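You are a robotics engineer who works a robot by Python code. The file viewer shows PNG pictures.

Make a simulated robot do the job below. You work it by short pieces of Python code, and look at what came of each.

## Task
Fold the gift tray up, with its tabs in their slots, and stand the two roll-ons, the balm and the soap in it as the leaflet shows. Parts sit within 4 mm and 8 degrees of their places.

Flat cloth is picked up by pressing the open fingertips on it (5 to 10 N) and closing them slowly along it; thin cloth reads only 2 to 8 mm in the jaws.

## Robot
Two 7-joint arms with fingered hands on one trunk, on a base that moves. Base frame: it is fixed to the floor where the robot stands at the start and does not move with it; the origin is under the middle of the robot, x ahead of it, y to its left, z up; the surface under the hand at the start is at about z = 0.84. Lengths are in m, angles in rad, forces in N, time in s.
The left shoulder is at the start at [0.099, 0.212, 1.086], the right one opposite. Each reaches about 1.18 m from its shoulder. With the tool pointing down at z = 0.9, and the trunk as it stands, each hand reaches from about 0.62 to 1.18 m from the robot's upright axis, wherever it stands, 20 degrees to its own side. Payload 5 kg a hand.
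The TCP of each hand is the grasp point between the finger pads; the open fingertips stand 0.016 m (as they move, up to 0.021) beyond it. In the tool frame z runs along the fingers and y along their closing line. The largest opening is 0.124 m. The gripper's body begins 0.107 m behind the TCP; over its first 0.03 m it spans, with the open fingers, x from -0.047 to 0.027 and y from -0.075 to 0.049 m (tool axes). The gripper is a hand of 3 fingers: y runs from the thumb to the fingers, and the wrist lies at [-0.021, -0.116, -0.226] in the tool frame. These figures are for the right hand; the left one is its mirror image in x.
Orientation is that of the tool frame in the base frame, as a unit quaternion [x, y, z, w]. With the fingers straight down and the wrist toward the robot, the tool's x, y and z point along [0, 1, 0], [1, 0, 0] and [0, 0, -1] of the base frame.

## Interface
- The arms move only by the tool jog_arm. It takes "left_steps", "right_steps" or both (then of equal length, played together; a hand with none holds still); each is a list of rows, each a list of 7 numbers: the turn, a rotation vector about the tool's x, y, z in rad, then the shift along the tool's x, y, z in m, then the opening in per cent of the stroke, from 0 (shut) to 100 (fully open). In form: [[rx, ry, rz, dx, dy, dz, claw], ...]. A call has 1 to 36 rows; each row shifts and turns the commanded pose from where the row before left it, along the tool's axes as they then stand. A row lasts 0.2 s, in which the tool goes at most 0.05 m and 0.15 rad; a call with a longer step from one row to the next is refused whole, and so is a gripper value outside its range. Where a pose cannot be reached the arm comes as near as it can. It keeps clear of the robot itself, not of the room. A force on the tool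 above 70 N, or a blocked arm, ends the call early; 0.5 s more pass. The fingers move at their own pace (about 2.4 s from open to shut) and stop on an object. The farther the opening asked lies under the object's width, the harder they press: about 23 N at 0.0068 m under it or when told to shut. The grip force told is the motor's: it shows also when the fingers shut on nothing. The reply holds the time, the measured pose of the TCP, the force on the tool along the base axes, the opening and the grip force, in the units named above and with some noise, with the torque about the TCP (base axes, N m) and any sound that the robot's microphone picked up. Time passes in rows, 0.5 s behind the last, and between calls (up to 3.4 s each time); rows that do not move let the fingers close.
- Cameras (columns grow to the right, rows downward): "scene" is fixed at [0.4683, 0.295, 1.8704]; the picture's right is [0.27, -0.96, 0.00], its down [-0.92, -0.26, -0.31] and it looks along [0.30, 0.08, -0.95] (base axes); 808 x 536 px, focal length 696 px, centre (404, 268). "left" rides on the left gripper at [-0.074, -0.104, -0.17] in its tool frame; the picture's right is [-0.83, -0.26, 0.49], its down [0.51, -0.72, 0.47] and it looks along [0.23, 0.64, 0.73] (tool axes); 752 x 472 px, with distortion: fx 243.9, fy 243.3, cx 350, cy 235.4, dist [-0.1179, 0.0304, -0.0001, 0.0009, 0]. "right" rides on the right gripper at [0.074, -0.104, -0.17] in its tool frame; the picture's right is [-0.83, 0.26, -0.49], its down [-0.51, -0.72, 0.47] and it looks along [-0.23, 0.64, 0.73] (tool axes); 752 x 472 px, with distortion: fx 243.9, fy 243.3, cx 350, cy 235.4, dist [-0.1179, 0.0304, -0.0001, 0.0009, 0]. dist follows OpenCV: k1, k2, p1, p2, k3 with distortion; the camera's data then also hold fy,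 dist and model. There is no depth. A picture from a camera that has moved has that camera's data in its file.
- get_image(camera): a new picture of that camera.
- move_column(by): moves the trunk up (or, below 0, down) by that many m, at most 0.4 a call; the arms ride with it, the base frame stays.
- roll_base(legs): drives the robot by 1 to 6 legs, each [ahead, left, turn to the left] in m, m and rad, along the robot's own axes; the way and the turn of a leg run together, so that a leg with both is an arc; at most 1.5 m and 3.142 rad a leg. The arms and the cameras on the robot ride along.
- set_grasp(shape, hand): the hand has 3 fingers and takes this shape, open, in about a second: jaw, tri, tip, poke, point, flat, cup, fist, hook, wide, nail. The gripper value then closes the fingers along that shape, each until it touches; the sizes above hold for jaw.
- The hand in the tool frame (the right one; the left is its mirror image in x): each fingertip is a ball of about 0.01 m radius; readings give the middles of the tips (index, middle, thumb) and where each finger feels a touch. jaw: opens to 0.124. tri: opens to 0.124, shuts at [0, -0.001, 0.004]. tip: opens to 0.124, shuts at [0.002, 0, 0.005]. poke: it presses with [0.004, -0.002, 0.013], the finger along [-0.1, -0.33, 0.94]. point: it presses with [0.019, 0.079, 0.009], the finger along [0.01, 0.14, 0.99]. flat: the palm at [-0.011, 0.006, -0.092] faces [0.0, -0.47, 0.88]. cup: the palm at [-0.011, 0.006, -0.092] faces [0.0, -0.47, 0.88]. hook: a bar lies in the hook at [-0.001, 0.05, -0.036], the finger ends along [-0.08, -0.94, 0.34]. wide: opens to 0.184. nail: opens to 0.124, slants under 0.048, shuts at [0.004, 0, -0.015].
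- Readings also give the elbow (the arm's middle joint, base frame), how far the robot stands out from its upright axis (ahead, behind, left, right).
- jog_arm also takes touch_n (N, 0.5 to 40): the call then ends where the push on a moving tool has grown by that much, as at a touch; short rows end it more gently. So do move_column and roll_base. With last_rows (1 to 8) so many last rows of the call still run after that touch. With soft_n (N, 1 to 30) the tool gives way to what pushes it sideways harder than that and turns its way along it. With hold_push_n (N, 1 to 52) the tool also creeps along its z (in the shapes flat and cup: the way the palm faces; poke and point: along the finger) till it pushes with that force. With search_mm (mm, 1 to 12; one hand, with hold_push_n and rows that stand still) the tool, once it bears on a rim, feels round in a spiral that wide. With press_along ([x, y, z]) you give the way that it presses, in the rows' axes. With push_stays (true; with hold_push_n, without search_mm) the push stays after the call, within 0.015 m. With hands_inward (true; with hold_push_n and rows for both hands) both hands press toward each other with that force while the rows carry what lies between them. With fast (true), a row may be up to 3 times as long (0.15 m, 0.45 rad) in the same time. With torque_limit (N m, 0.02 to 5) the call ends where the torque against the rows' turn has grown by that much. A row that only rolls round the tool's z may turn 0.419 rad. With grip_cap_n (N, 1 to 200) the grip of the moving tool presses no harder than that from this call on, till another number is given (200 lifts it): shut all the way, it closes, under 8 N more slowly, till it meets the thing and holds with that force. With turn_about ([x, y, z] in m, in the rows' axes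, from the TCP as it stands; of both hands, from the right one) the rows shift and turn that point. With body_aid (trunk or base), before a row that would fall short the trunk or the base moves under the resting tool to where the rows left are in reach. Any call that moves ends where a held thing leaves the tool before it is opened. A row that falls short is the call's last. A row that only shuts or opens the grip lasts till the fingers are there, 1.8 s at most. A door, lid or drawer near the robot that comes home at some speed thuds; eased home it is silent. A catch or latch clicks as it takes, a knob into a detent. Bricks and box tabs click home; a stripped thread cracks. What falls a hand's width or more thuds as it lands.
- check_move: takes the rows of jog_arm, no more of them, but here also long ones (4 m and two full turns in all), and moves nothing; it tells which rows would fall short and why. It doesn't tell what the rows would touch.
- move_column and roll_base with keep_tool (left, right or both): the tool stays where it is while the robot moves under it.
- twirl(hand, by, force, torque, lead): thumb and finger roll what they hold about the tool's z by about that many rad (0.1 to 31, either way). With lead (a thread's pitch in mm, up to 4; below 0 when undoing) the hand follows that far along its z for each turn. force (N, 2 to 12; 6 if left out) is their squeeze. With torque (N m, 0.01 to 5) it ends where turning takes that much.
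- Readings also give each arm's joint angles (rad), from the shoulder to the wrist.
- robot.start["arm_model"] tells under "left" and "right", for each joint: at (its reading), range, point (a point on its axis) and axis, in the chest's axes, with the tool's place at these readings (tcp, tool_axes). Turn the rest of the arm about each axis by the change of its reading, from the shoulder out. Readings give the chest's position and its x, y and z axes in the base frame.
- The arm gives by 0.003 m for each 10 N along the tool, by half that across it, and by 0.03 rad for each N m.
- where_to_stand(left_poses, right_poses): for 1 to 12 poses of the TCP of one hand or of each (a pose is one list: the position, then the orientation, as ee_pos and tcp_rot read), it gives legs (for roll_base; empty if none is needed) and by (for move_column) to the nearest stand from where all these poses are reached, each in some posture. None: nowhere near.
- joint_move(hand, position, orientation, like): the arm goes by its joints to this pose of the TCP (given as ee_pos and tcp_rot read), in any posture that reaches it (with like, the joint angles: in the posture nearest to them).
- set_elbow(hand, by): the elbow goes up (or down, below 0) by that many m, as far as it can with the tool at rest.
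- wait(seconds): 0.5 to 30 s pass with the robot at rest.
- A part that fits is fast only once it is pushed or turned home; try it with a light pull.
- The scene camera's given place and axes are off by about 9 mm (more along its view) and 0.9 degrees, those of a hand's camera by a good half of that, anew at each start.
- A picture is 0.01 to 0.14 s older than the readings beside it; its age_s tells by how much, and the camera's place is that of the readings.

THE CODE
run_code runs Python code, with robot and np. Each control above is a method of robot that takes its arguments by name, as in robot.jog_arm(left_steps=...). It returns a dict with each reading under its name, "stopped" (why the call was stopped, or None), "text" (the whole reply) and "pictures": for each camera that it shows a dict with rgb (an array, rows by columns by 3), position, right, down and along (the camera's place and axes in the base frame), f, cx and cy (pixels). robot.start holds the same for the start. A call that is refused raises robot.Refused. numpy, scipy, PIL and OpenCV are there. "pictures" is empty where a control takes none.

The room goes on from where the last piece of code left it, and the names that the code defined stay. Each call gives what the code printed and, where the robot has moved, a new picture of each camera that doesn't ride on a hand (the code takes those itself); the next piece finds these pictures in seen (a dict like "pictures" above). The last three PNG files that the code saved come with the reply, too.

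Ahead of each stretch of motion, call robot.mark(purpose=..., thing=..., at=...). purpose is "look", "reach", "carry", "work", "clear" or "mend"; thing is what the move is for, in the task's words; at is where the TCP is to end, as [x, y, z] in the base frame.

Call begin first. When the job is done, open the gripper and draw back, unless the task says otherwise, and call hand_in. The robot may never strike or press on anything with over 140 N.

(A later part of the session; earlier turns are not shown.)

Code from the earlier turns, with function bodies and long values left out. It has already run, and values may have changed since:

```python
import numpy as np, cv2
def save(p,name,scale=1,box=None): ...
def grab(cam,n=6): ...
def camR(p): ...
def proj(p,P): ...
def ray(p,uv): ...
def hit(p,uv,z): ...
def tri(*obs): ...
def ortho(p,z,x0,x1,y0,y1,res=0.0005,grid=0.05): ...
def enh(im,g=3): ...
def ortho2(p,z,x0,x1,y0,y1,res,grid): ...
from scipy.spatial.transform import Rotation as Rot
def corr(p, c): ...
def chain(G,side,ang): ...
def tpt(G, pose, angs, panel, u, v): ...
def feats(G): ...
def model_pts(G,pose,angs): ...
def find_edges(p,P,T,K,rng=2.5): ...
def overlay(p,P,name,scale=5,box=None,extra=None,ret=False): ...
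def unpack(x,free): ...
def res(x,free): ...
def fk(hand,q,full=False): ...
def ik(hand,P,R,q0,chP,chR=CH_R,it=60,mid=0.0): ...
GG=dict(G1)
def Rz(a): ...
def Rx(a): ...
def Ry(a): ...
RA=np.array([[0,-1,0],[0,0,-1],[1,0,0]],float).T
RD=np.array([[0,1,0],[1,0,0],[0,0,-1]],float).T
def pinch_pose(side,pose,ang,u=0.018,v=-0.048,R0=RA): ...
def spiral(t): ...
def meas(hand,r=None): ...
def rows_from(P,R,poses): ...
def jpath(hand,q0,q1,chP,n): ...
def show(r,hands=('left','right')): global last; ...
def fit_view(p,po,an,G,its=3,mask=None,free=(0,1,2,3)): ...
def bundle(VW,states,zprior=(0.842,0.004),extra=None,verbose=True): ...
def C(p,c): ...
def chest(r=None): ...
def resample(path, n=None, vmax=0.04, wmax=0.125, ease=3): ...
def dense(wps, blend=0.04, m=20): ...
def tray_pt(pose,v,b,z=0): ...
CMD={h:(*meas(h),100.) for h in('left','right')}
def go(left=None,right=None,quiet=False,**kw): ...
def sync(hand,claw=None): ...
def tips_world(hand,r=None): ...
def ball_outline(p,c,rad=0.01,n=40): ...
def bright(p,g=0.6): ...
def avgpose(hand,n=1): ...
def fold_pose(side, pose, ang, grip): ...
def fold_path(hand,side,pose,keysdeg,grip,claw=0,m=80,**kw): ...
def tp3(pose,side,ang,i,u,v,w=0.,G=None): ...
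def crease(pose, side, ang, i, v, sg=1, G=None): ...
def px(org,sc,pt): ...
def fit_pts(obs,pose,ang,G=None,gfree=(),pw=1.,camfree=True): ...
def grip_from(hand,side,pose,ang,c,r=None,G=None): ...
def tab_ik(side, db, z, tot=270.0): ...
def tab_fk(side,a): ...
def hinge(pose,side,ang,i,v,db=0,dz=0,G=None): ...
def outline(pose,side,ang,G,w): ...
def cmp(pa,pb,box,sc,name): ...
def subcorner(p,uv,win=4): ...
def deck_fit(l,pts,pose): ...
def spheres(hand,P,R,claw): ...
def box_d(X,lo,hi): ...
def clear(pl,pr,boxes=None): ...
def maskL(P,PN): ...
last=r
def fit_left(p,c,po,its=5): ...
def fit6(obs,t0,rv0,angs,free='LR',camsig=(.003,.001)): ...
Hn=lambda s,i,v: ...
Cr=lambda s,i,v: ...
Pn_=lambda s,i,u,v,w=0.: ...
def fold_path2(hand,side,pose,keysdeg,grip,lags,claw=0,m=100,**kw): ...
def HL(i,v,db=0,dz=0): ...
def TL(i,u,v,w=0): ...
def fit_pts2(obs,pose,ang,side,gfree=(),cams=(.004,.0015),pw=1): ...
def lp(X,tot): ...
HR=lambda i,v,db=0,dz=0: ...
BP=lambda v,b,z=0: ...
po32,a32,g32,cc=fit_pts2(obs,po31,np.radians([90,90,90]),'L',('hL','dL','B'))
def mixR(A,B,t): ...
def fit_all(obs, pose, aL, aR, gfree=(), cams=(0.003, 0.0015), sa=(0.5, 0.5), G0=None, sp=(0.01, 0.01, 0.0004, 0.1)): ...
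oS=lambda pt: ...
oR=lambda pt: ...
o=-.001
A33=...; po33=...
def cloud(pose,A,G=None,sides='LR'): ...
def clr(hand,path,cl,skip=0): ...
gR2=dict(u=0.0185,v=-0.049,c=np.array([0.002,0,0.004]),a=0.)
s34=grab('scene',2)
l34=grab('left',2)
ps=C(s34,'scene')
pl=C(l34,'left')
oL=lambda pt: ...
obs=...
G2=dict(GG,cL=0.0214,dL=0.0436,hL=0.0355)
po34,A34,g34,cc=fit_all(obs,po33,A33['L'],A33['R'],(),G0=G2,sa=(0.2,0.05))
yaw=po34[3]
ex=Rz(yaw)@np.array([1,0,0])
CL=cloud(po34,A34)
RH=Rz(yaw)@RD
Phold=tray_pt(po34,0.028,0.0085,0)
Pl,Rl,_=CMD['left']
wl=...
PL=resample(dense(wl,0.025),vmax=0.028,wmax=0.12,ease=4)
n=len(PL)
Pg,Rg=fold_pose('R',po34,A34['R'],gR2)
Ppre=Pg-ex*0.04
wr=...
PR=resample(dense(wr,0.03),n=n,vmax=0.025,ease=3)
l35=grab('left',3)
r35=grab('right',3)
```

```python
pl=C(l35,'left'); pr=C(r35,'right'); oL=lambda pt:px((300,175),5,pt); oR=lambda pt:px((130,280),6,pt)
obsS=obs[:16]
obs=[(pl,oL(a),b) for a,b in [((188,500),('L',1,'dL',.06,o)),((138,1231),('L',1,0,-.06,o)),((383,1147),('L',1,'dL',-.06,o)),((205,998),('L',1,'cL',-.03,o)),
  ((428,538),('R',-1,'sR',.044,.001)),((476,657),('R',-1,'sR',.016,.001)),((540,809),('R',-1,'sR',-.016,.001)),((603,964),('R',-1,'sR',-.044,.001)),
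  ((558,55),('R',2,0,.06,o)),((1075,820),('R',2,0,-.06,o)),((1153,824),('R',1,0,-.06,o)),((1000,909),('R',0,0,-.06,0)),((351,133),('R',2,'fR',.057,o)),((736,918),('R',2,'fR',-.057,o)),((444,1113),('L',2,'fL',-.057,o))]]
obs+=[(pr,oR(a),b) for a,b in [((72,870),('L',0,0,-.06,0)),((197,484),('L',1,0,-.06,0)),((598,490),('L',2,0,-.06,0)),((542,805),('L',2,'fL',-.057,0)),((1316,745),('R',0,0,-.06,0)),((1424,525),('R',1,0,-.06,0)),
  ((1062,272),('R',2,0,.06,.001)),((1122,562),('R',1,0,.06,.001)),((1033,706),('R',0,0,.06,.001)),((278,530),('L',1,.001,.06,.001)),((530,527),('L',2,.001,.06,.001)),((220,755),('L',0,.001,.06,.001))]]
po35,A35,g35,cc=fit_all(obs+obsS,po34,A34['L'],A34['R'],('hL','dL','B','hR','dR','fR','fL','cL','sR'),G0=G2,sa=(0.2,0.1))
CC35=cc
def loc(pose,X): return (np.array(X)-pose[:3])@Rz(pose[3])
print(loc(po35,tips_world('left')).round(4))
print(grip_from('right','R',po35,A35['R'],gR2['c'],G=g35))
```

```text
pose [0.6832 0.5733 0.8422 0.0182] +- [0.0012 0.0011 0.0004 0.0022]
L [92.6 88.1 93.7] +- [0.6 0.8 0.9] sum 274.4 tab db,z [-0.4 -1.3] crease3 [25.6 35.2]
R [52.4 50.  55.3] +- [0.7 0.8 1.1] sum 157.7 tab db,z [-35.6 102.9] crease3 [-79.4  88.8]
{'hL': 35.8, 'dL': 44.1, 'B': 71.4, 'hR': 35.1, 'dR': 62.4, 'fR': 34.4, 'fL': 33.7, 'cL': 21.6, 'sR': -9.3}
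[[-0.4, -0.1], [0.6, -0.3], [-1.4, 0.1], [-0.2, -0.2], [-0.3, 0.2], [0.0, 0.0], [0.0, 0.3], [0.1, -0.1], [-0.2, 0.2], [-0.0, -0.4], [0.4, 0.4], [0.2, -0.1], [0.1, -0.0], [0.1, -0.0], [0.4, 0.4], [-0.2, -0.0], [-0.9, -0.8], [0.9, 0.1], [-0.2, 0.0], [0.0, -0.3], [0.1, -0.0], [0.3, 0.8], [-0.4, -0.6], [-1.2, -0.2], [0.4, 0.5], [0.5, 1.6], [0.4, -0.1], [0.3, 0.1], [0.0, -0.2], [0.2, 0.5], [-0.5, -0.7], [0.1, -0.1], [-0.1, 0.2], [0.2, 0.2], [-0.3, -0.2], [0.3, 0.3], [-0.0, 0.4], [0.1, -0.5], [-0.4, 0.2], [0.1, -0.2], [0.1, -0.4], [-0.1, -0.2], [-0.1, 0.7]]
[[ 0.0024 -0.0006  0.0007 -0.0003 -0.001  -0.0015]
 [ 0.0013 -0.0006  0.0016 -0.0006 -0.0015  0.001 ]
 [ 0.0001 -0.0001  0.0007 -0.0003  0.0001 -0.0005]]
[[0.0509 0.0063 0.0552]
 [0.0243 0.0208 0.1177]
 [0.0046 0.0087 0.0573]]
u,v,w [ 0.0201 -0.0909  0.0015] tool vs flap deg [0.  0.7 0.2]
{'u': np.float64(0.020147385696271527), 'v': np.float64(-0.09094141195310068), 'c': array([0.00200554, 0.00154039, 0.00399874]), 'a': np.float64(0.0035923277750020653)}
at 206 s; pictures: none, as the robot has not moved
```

```python
GG2=g35; yaw=po35[3]; ex=Rz(yaw)@np.array([1,0,0]); RH=Rz(yaw)@RD
Pl,Rl,_=CMD['left']; Pr,Rr,_=CMD['right']
Xg=tp3(po35,'R',A35['R'],2,0.0187,-0.049,0,g35); Rg=Rz(yaw)@Rx(-A35['R'].sum())@RA; Pg=Xg-Rg@gR2['c']
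offR=meas('right')[0]-Pr
PL=resample(dense([CMD['left'],(Pl+[0,0.0007,-0.042],RH,21)]),n=7,ease=3)
PR=resample(dense([CMD['right'],(Pg-offR*0.5,Rg,11)]),n=7,ease=3)
print(Pg,offR); clear(PL,PR)
robot.mark(purpose='reach',thing='gift tray: base (left hand) and right flap (right hand)',at=PL[-1][0].tolist())
r=go(left=PL,right=PR)
robot.mark(purpose='work',thing='gift tray: hold the base down',at=[PL[-1][0][0],PL[-1][0][1],0.859])
r=show(robot.jog_arm(left_steps=[[0,0,0,0,0,0,21]]*5,hold_push_n=12,push_stays=True))
CMD['left']=(meas('left')[0],RH,21)
print(loc(po35,tips_world('left')).round(4)); print(grip_from('right','R',po35,A35['R'],gR2['c'],G=g35))
l36=grab('left',2); r36=grab('right',2)
save(bright(l36,.8),'a.png',2); save(bright(r36,.7),'b.png',2)
```

```text
[0.63134383 0.50848184 0.93729888] [-1.91561867e-03  1.29047716e-03  9.29938829e-05]
hands [66, 61, 50, 39, 28, 21, 17]
L [43, 38, 29, 21, 12, 7, 4]
R [62, 59, 56, 53, 50, 47, 46]
t 207.9 stopped: None
left pos [0.7101, 0.583, 0.8622] rot [0.701, 0.713, 0.001, -0.004] F [-0.4, 0.4, -0.5] T [-0.01, 0.01, -0.01] open 0.0219 grip 0.0
   tips [[-0.0024, 0.0223, 0.0062], [0.0126, -0.0045, -0.0561], [0.0, -0.024, 0.0043]] q [1.909, 0.442, -1.126, 1.529, 0.749, -1.494, 0.935]
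right pos [0.6301, 0.5074, 0.9362] rot [0.583, 0.401, 0.589, 0.39] F [-0.1, 0.6, -0.2] T [0.02, 0.02, -0.02] open 0.0123 grip 0.0
   tips [[0.0014, 0.0156, 0.0055], [-0.0124, -0.0042, -0.0579], [0.0003, -0.018, 0.0044]] q [1.384, 0.51, -1.155, 1.881, -1.255, -1.368, 1.991]
  > left joints allow a turn about the tool's z of: [2.443, -2.269]
  > right joints allow a turn about the tool's z of: [2.618, -5.411]
left off by mm [-0.6 -1.3  0.2] deg [ 0.4   0.25 -0.07]
right off by mm [-2.2 -0.4 -1.1] deg [-0.31  0.09 -0.03]
t 209.5 stopped: None
left pos [0.711, 0.5836, 0.8605] rot [0.701, 0.713, 0.003, 0.001] F [2.0, 0.7, 10.4] T [-0.05, -0.12, -0.05] open 0.0269 grip 0.0
   tips [[-0.0017, 0.0227, 0.0044], [0.0126, -0.0045, -0.0561], [0.0007, -0.0227, 0.0033]] q [1.899, 0.443, -1.124, 1.531, 0.738, -1.484, 0.939]
right pos [0.6298, 0.5069, 0.9364] rot [0.583, 0.401, 0.589, 0.39] F [0.4, -0.4, 0.0] T [0.0, 0.0, 0.02] open 0.0123 grip 0.1
   tips [[0.0014, 0.0156, 0.0055], [-0.0124, -0.0042, -0.0579], [0.0003, -0.018, 0.0044]] q [1.382, 0.51, -1.154, 1.881, -1.255, -1.368, 1.993]
  > left_mean force: [0.55, 0.32, 8.97]
  > left_touch: [[-0.0053, 0.0239, 0.0173], -, [-0.0042, -0.027, 0.0165]]
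  > right_mean force: [0.08, 0.07, -0.1]
  > left joints allow a turn about the tool's z of: [2.443, -2.269]
[[0.0507 0.008  0.014 ]
 [0.0232 0.0222 0.0744]
 [0.0053 0.0105 0.0149]]
u,v,w [ 0.0169 -0.0506  0.0003] tool vs flap deg [ 0.1 -0.1 -0.3]
{'u': np.float64(0.016917188467257434), 'v': np.float64(-0.05057010414650912), 'c': array([0.00199861, 0.00025901, 0.00399965]), 'a': np.float64(-0.005381131481584678)}
at 209 s; pictures: scene, a.png, b.png
```

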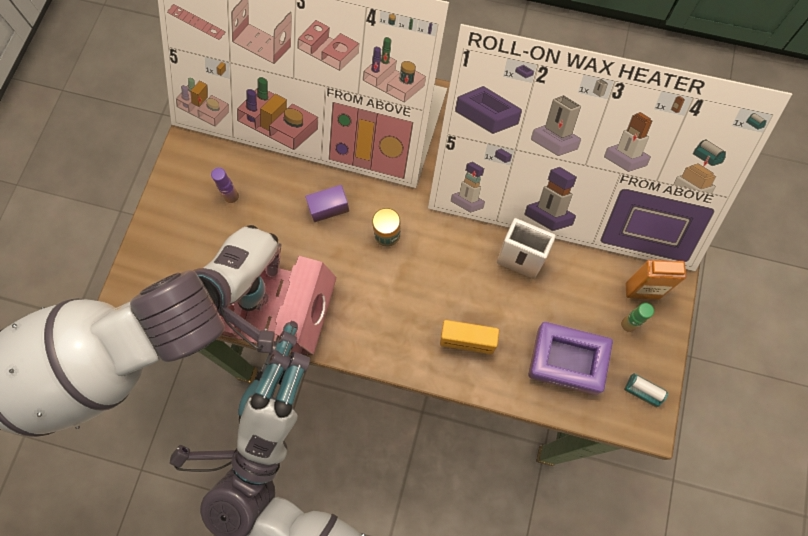

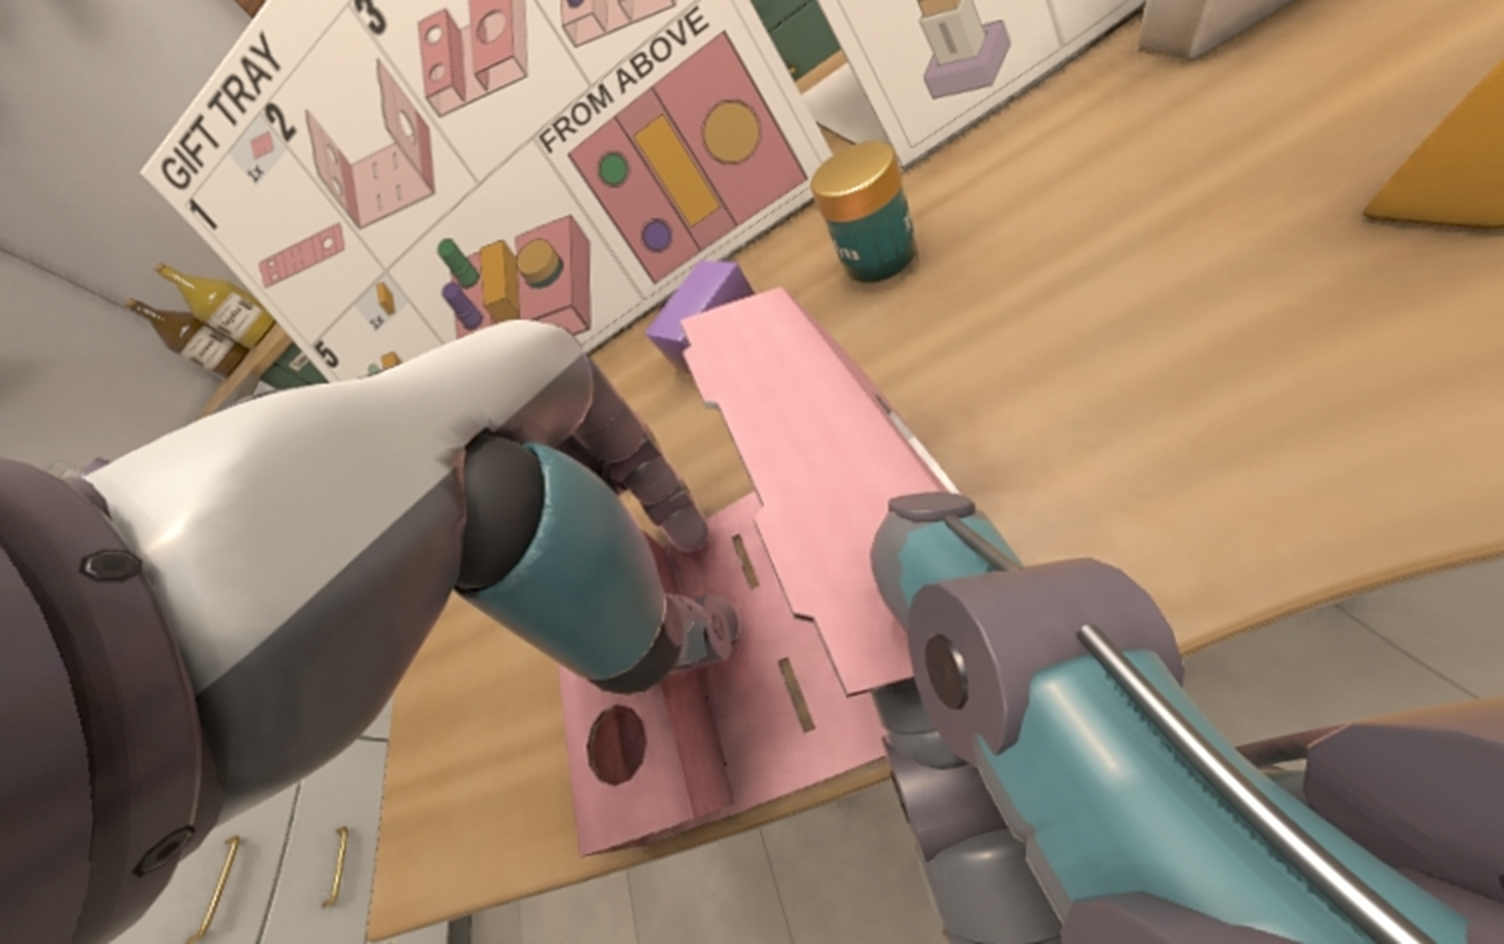

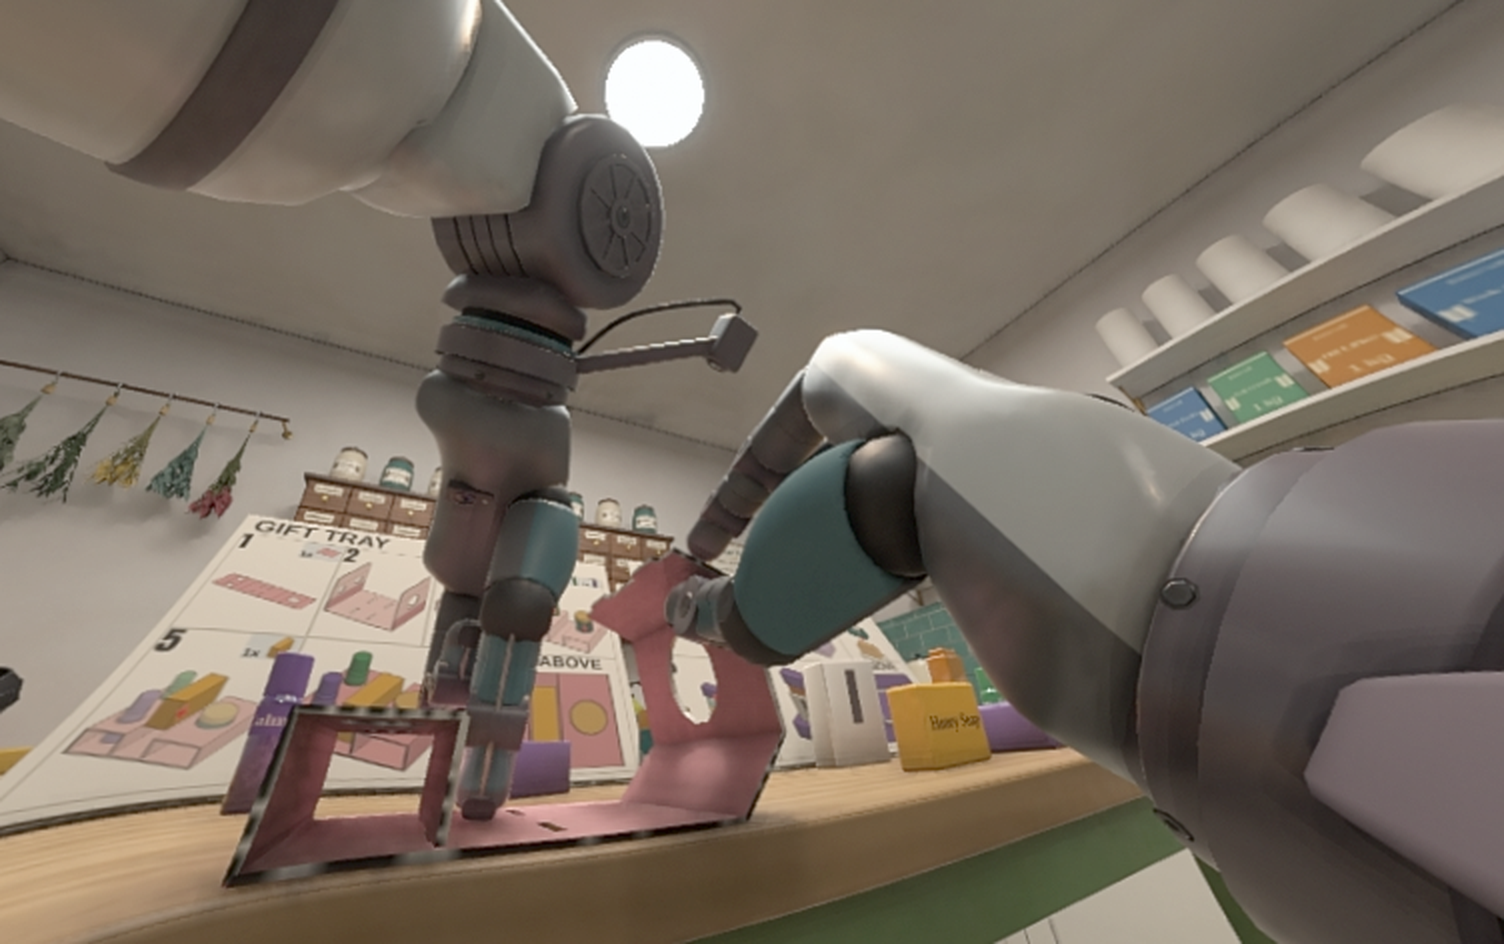

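```python
print([l for l in last['text'].split('\n') if 'pressing' in l])
Pr,Rr,_=CMD['right']
robot.mark(purpose='reach',thing='gift tray, right flap',at=(Pr+ex*0.0015).tolist())
r=go(right=[(Pr+ex*0.0015+[0,0.001,0.0004],Rr,5),(Pr+ex*0.0015+[0,0.001,0.0004],Rr,0)])
gR3=grip_from('right','R',po35,A35['R'],gR2['c'],G=g35)
GGold=dict(GG); GG.update(hR=0.0354,dR=0.062,B=0.0714)
keysR=[np.degrees(A35['R']),[56,55,87],[73,72,101],tab_ik('R',0,0.007,269)]
print(keysR,[tab_fk('R',k_) for k_ in keysR])
fp,fa=fold_path2('right','R',po35,keysR,gR3,[0,-6,-8,-6],vmax=0.02,wmax=0.11)
print(len(fp)); clear([CMD['left']],fp)
print(robot.check_move(right_steps=rows_from(*CMD['right'][:2],fp))['text'][:200])
```

```text
['left_still pressing with: 12']
t 212.0 stopped: None
right pos [0.6326, 0.507, 0.9371] rot [0.582, 0.401, 0.592, 0.388] F [-0.8, 0.6, 0.9] T [0.07, -0.02, 0.1] open 0.0055 grip 23.0
   tips [[0.0048, 0.0053, 0.0028], [-0.0129, -0.0031, -0.0714], [-0.0051, -0.0101, 0.0019]] q [1.382, 0.506, -1.152, 1.873, -1.258, -1.365, 2.004]
  > left_touch: [[-0.0062, 0.0198, 0.0151], -, [-0.005, -0.0212, 0.0153]]
  > right_touch: [[0.0024, -0.0004, 0.003], -, [-0.0028, -0.0018, 0.0016]]
  > right joints allow a turn about the tool's z of: [2.618, -5.411]
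right off by mm [-1.2 -1.9 -0.6] deg [-0.08 -0.09  0.29]
u,v,w [ 0.0173 -0.0478 -0.0004] tool vs flap deg [ 0.   0.3 -0.1]
[array([52.40229219, 50.0362158 , 55.28429   ]), [56, 55, 87], [73, 72, 101], array([89.90428778, 82.21944178, 96.87627045])] [array([-36.1, 102.6]), array([-24.5,  75.8]), array([-6.6, 35.7]), array([0., 7.])]
start mismatch mm [1.2 2.1 0.7] deg [-0.  0. -0.]
21
hands [17, 16, 16, 16, 17, 19, 21, 25, 24, 21, 18, 16, 14, 14, 11, 8, 7, 7, 11, 11, 12]
L [3, 3, 3, 3, 3, 3, 3, 3, 3, 3, 3, 3, 3, 3, 3, 3, 3, 3, 3, 3, 3]
R [48, 46, 44, 42, 41, 40, 39, 38, 38, 38, 38, 38, 38, 38, 37, 35, 33, 29, 24, 19, 15]
every row is in reach
right fingertips at the last pose, as now bent (base frame): [[0.633, 0.568, 0.866], [0.559, 0.56, 0.884], [0.633, 0.554, 0.876]]
at 212 s; pictures: scene
```

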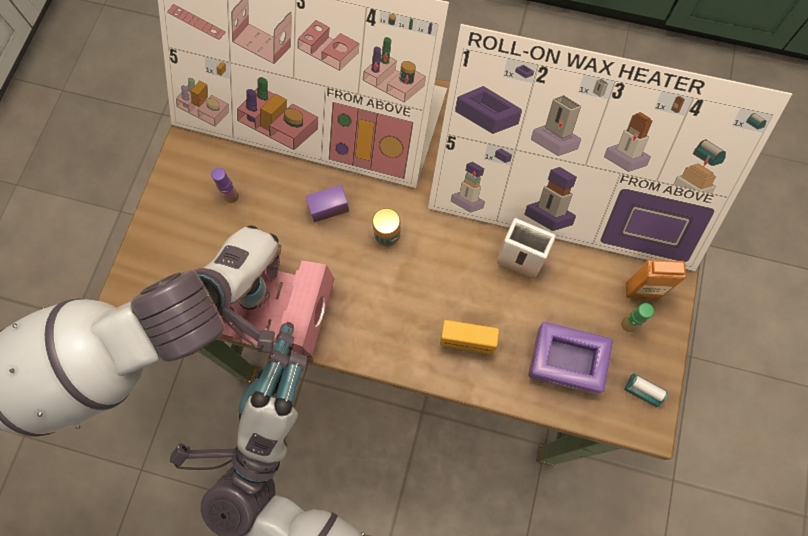

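```python
l37=grab('left',2); r37=grab('right',2)
save(bright(l37,.8),'a.png',4,(270,130,560,440)); save(bright(r37,.7),'b.png',5,(100,255,410,455))
```

```text
at 212 s; pictures: a.png, b.png
```

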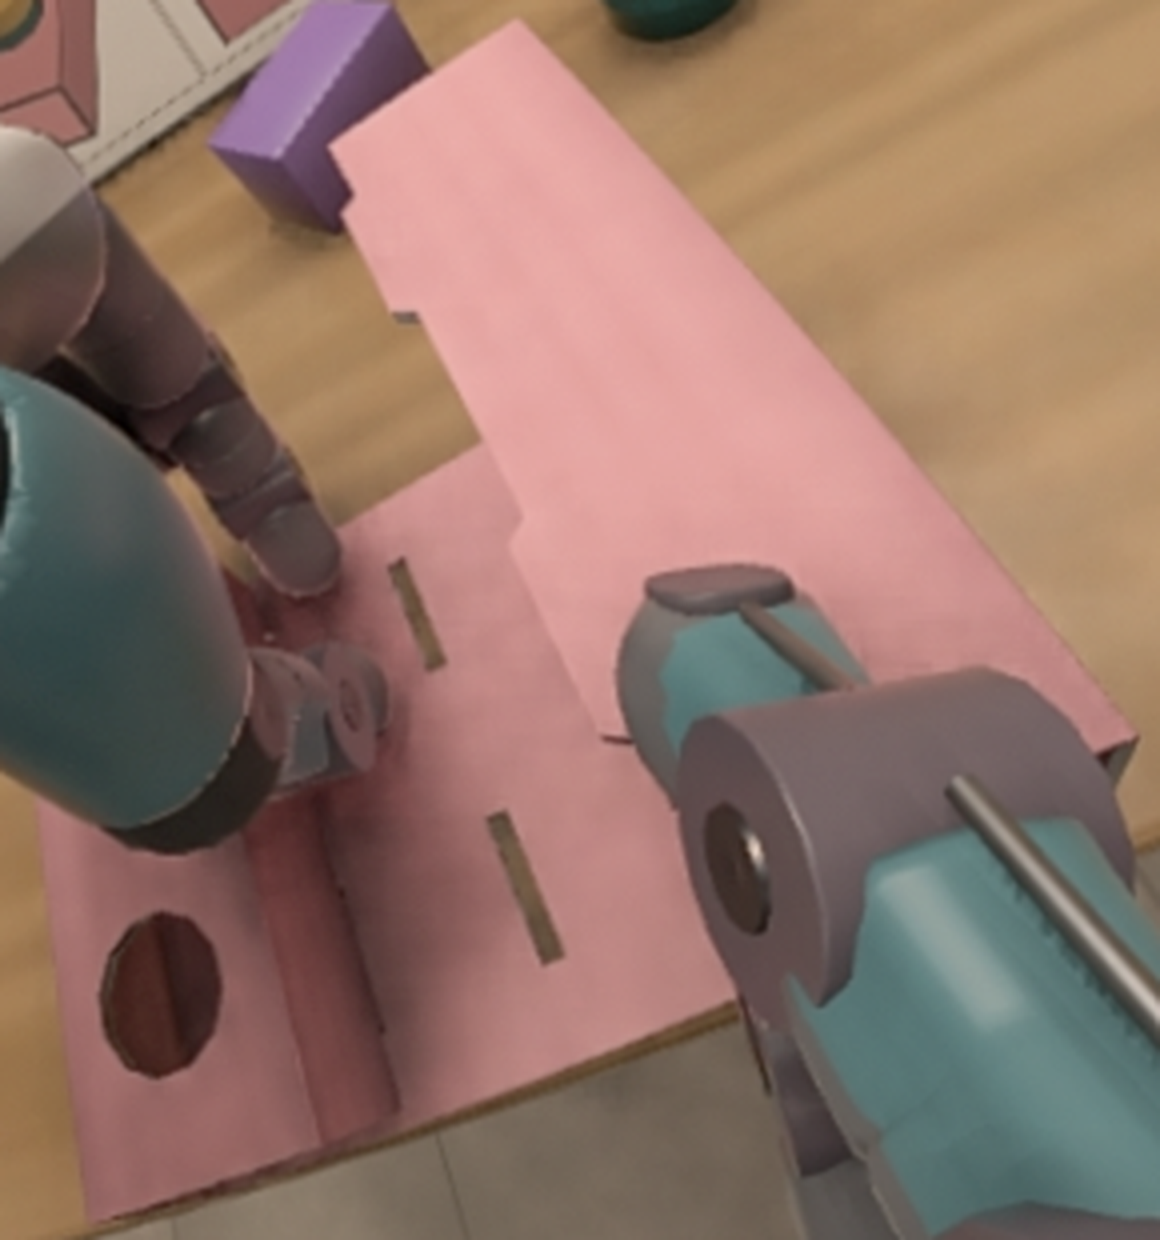

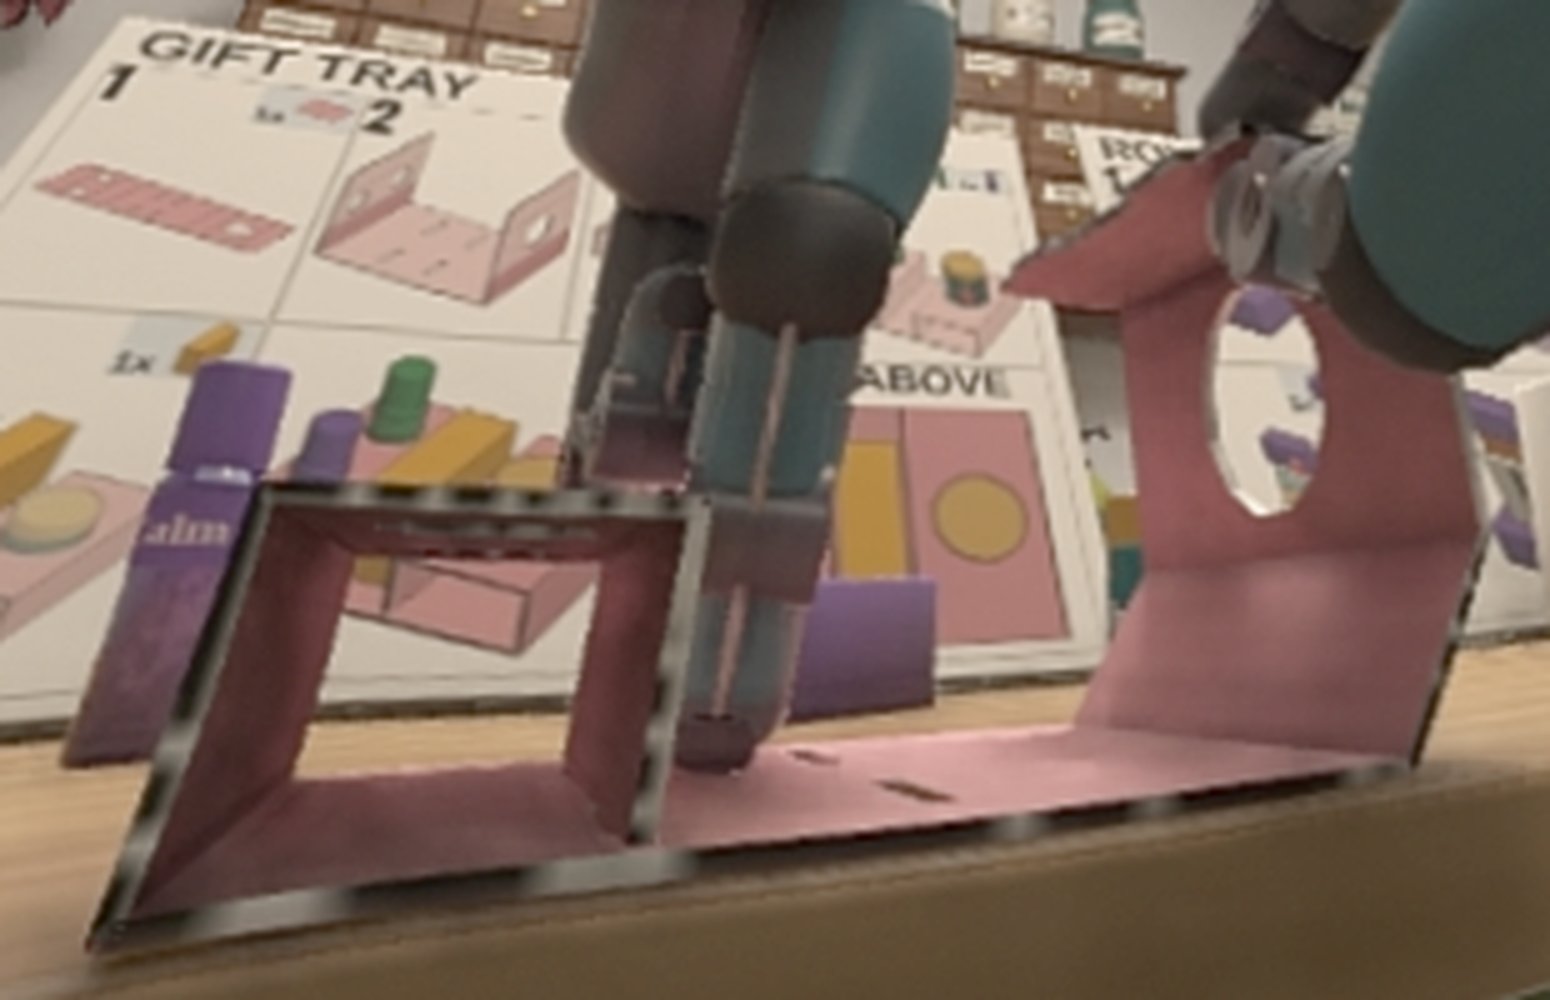

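```python
pl=C(l37,'left'); pr=C(r37,'right'); oL=lambda pt:px((270,130),4,pt); oR=lambda pt:px((100,255),5,pt)
obs=[(pl,oL(a),b) for a,b in [((87,1223),('L',1,0,-.06,o)),((321,1147),('L',1,'dL',-.06,o)),((160,995),('L',1,'cL',-.03,o)),
  ((395,559),('R',-1,'sR',.044,.001)),((437,669),('R',-1,'sR',.016,.001)),((496,813),('R',-1,'sR',-.016,.001)),((555,963),('R',-1,'sR',-.044,.001)),
  ((518,17),('R',2,0,.06,o)),((1137,737),('R',2,0,-.06,o)),((328,146),('R',2,'fR',.057,o)),((399,1110),('L',2,'fL',-.057,o))]]
obs+=[(pr,oR(a),b) for a,b in [((100,940),('L',0,0,-.06,0)),((265,494),('L',1,0,-.06,0)),((700,505),('L',2,0,-.06,0)),((640,840),('L',2,'fL',-.057,0)),((1413,763),('R',0,0,-.06,0)),((1483,533),('R',1,0,-.06,0)),
  ((1122,310),('R',2,0,.06,.001)),((1143,573),('R',1,0,.06,.001)),((1076,726),('R',0,0,.06,.001)),((1003,290),('R',2,'fR',.057,0)),((1247,127),('R',2,'fR',-.057,0))]]
po37,A37,g37,cc=fit_all(obs,po35,A35['L'],np.radians([60,42,75]),(),G0=g35,sa=(0.1,0.4),sp=(.001,.001,.0004,.02))
gR3=grip_from('right','R',po37,A37['R'],gR2['c'],G=g37); print(gR3)
```

```text
pose [0.681  0.5733 0.8421 0.0279] +- [0.001  0.0008 0.0004 0.0028]
L [93.  87.2 94.3] +- [0.4 0.5 0.6] sum 274.5 tab db,z [-0.3 -0.8] crease3 [25.4 35.6]
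R [58.6 34.7 83.9] +- [0.7 1.  0.8] sum 177.2 tab db,z [-39.5  94.1] crease3 [-86.   92.3]
{}
[[1.3, 0.2], [-1.6, 0.1], [-0.2, -0.6], [0.1, 0.8], [0.2, 0.1], [-0.2, 0.2], [-0.3, -0.3], [-0.4, -0.4], [0.0, 0.0], [0.6, -0.1], [0.3, 0.1], [0.3, -0.0], [-0.3, -0.3], [0.7, 0.2], [-0.2, 0.2], [0.1, 0.3], [0.1, -0.1], [1.0, -0.1], [0.2, 0.4], [-0.7, -0.3], [-0.5, -0.7], [-1.9, 0.1]]
[[-0.001  -0.0008 -0.0008 -0.0006 -0.0017 -0.0002]
 [-0.0009  0.001  -0.0015 -0.0016  0.0009  0.0016]]
u,v,w [ 0.0231 -0.0462 -0.0023] tool vs flap deg [-0.1 -0.2 19.4]
{'u': np.float64(0.02311351640233321), 'v': np.float64(-0.04623649847500837), 'c': array([ 0.00122837, -0.00219448,  0.00399601]), 'a': np.float64(0.3381146319275988)}
at 212 s; pictures: none, as the robot has not moved
```

```python
def on_flap(X,side,pose,ang,G):
    o_=tp3(pose,side,ang,2,0,0,0,G); E=np.array([tp3(pose,side,ang,2,*e,G)-o_ for e in np.eye(3)]); return (np.array(X)-o_)@E.T
print(on_flap(tips_world('right'),'R',po37,A37['R'],g37).round(4))
P,R=meas('right')
print(on_flap(np.array([[0.0024,-0.0004,0.003],[-0.0028,-0.0018,0.0016]])@R.T+P,'R',po37,A37['R'],g37).round(4))
print('left earlier'); Pq=np.array([0.5825,0.6039,0.8609]); Rq=Rot.from_quat([0.706,0.003,0.706,0.051]).as_matrix()
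print(on_flap(np.array([[-0.0038,0.008,0.005],[0.0008,-0.0088,0.0028]])@Rq.T+Pq,'L',po32,a32,g32).round(4))
overlay(bright(cc[1],.7),np.vstack([outline(po37,'R',A37['R'],g37,0),tips_world('right')]),'b.png',7,(270,250,420,420))
overlay(bright(cc[0],.7),np.vstack([outline(po37,'R',A37['R'],g37,-.001),tips_world('right')]),'a.png',4,(270,130,600,440))
```

```text
[[ 0.024  -0.0474 -0.0083]
 [ 0.0104 -0.1217  0.0057]
 [ 0.0198 -0.0483  0.0096]]
[[ 0.0236 -0.0472 -0.0021]
 [ 0.0192 -0.0486  0.001 ]]
left earlier
[[ 0.021  -0.0485 -0.0061]
 [ 0.0187 -0.0505  0.0112]]
at 212 s; pictures: b.png, a.png
```

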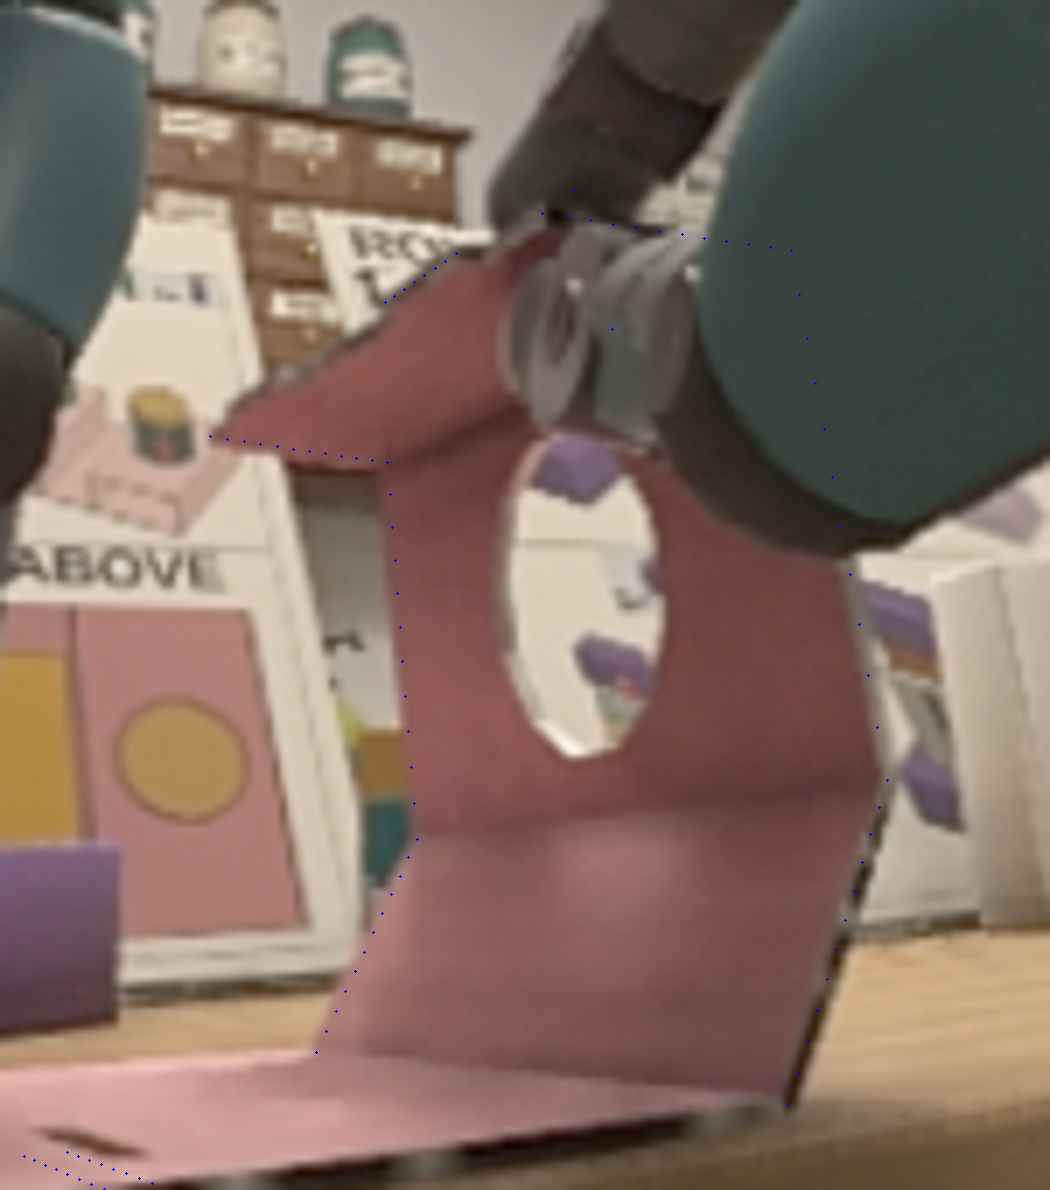

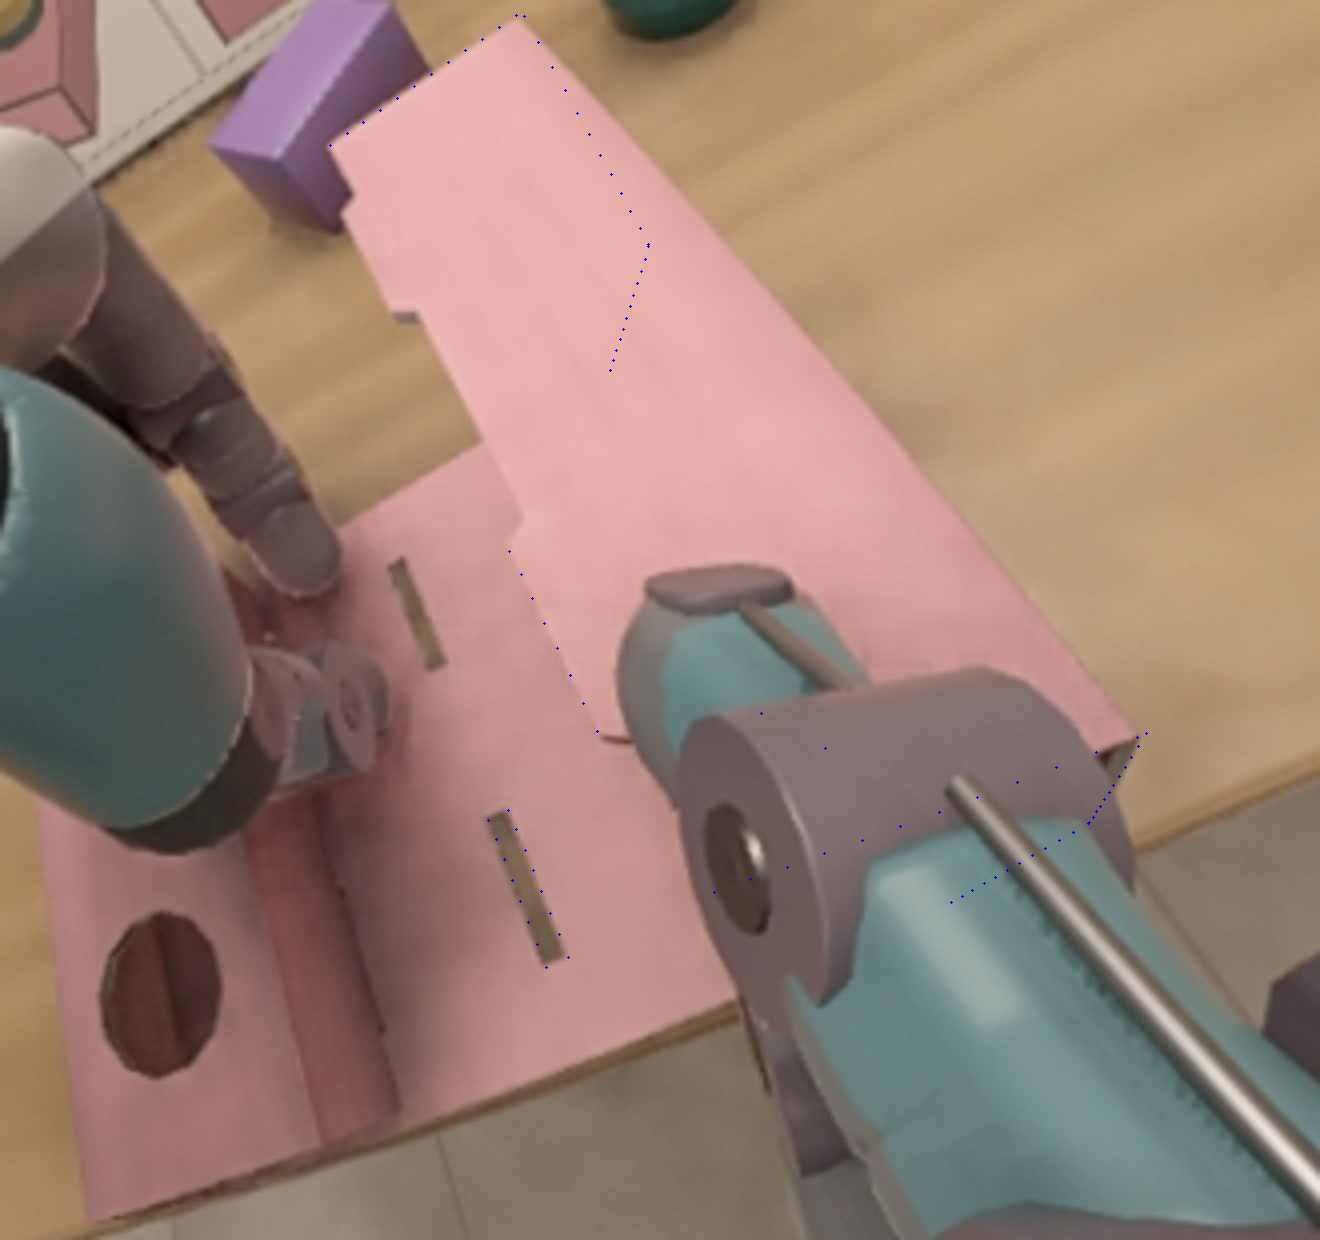

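```python
Pr,Rr,_=CMD['right']
Pn=Pr+np.array([0,-0.005,0.0015])
robot.mark(purpose='mend',thing='gift tray, right flap (fingertips crossed)',at=Pn.tolist())
r=go(right=[(Pr,Rr,6),(Pr*.5+Pn*.5,Rr,9),(Pn,Rr,9)])
l38=grab('left',2); r38=grab('right',2)
save(bright(l38,.8),'a.png',4,(270,130,600,440)); save(bright(r38,.7),'b.png',5,(100,255,410,455))
```

```text
t 214.2 stopped: None
right pos [0.6339, 0.5039, 0.9392] rot [0.582, 0.401, 0.591, 0.389] F [0.0, -0.4, 1.3] T [-0.02, -0.01, 0.01] open 0.0099 grip 0.1
   tips [[0.0037, 0.0074, 0.003], [-0.0129, -0.0031, -0.0714], [-0.005, -0.0129, 0.0019]] q [1.382, 0.513, -1.147, 1.878, -1.253, -1.361, 2.0]
  > left_touch: [[-0.0063, 0.0198, 0.0164], -, [-0.0056, -0.0209, 0.0149]]
  > right_touch: [[0.0033, -0.0004, 0.0027], -, [-0.0045, -0.0031, 0.0017]]
  > right joints allow a turn about the tool's z of: [2.618, -5.411]
right off by mm [0.1 0.  0. ] deg [-0.2  -0.07  0.17]
at 214 s; pictures: scene, a.png, b.png
```

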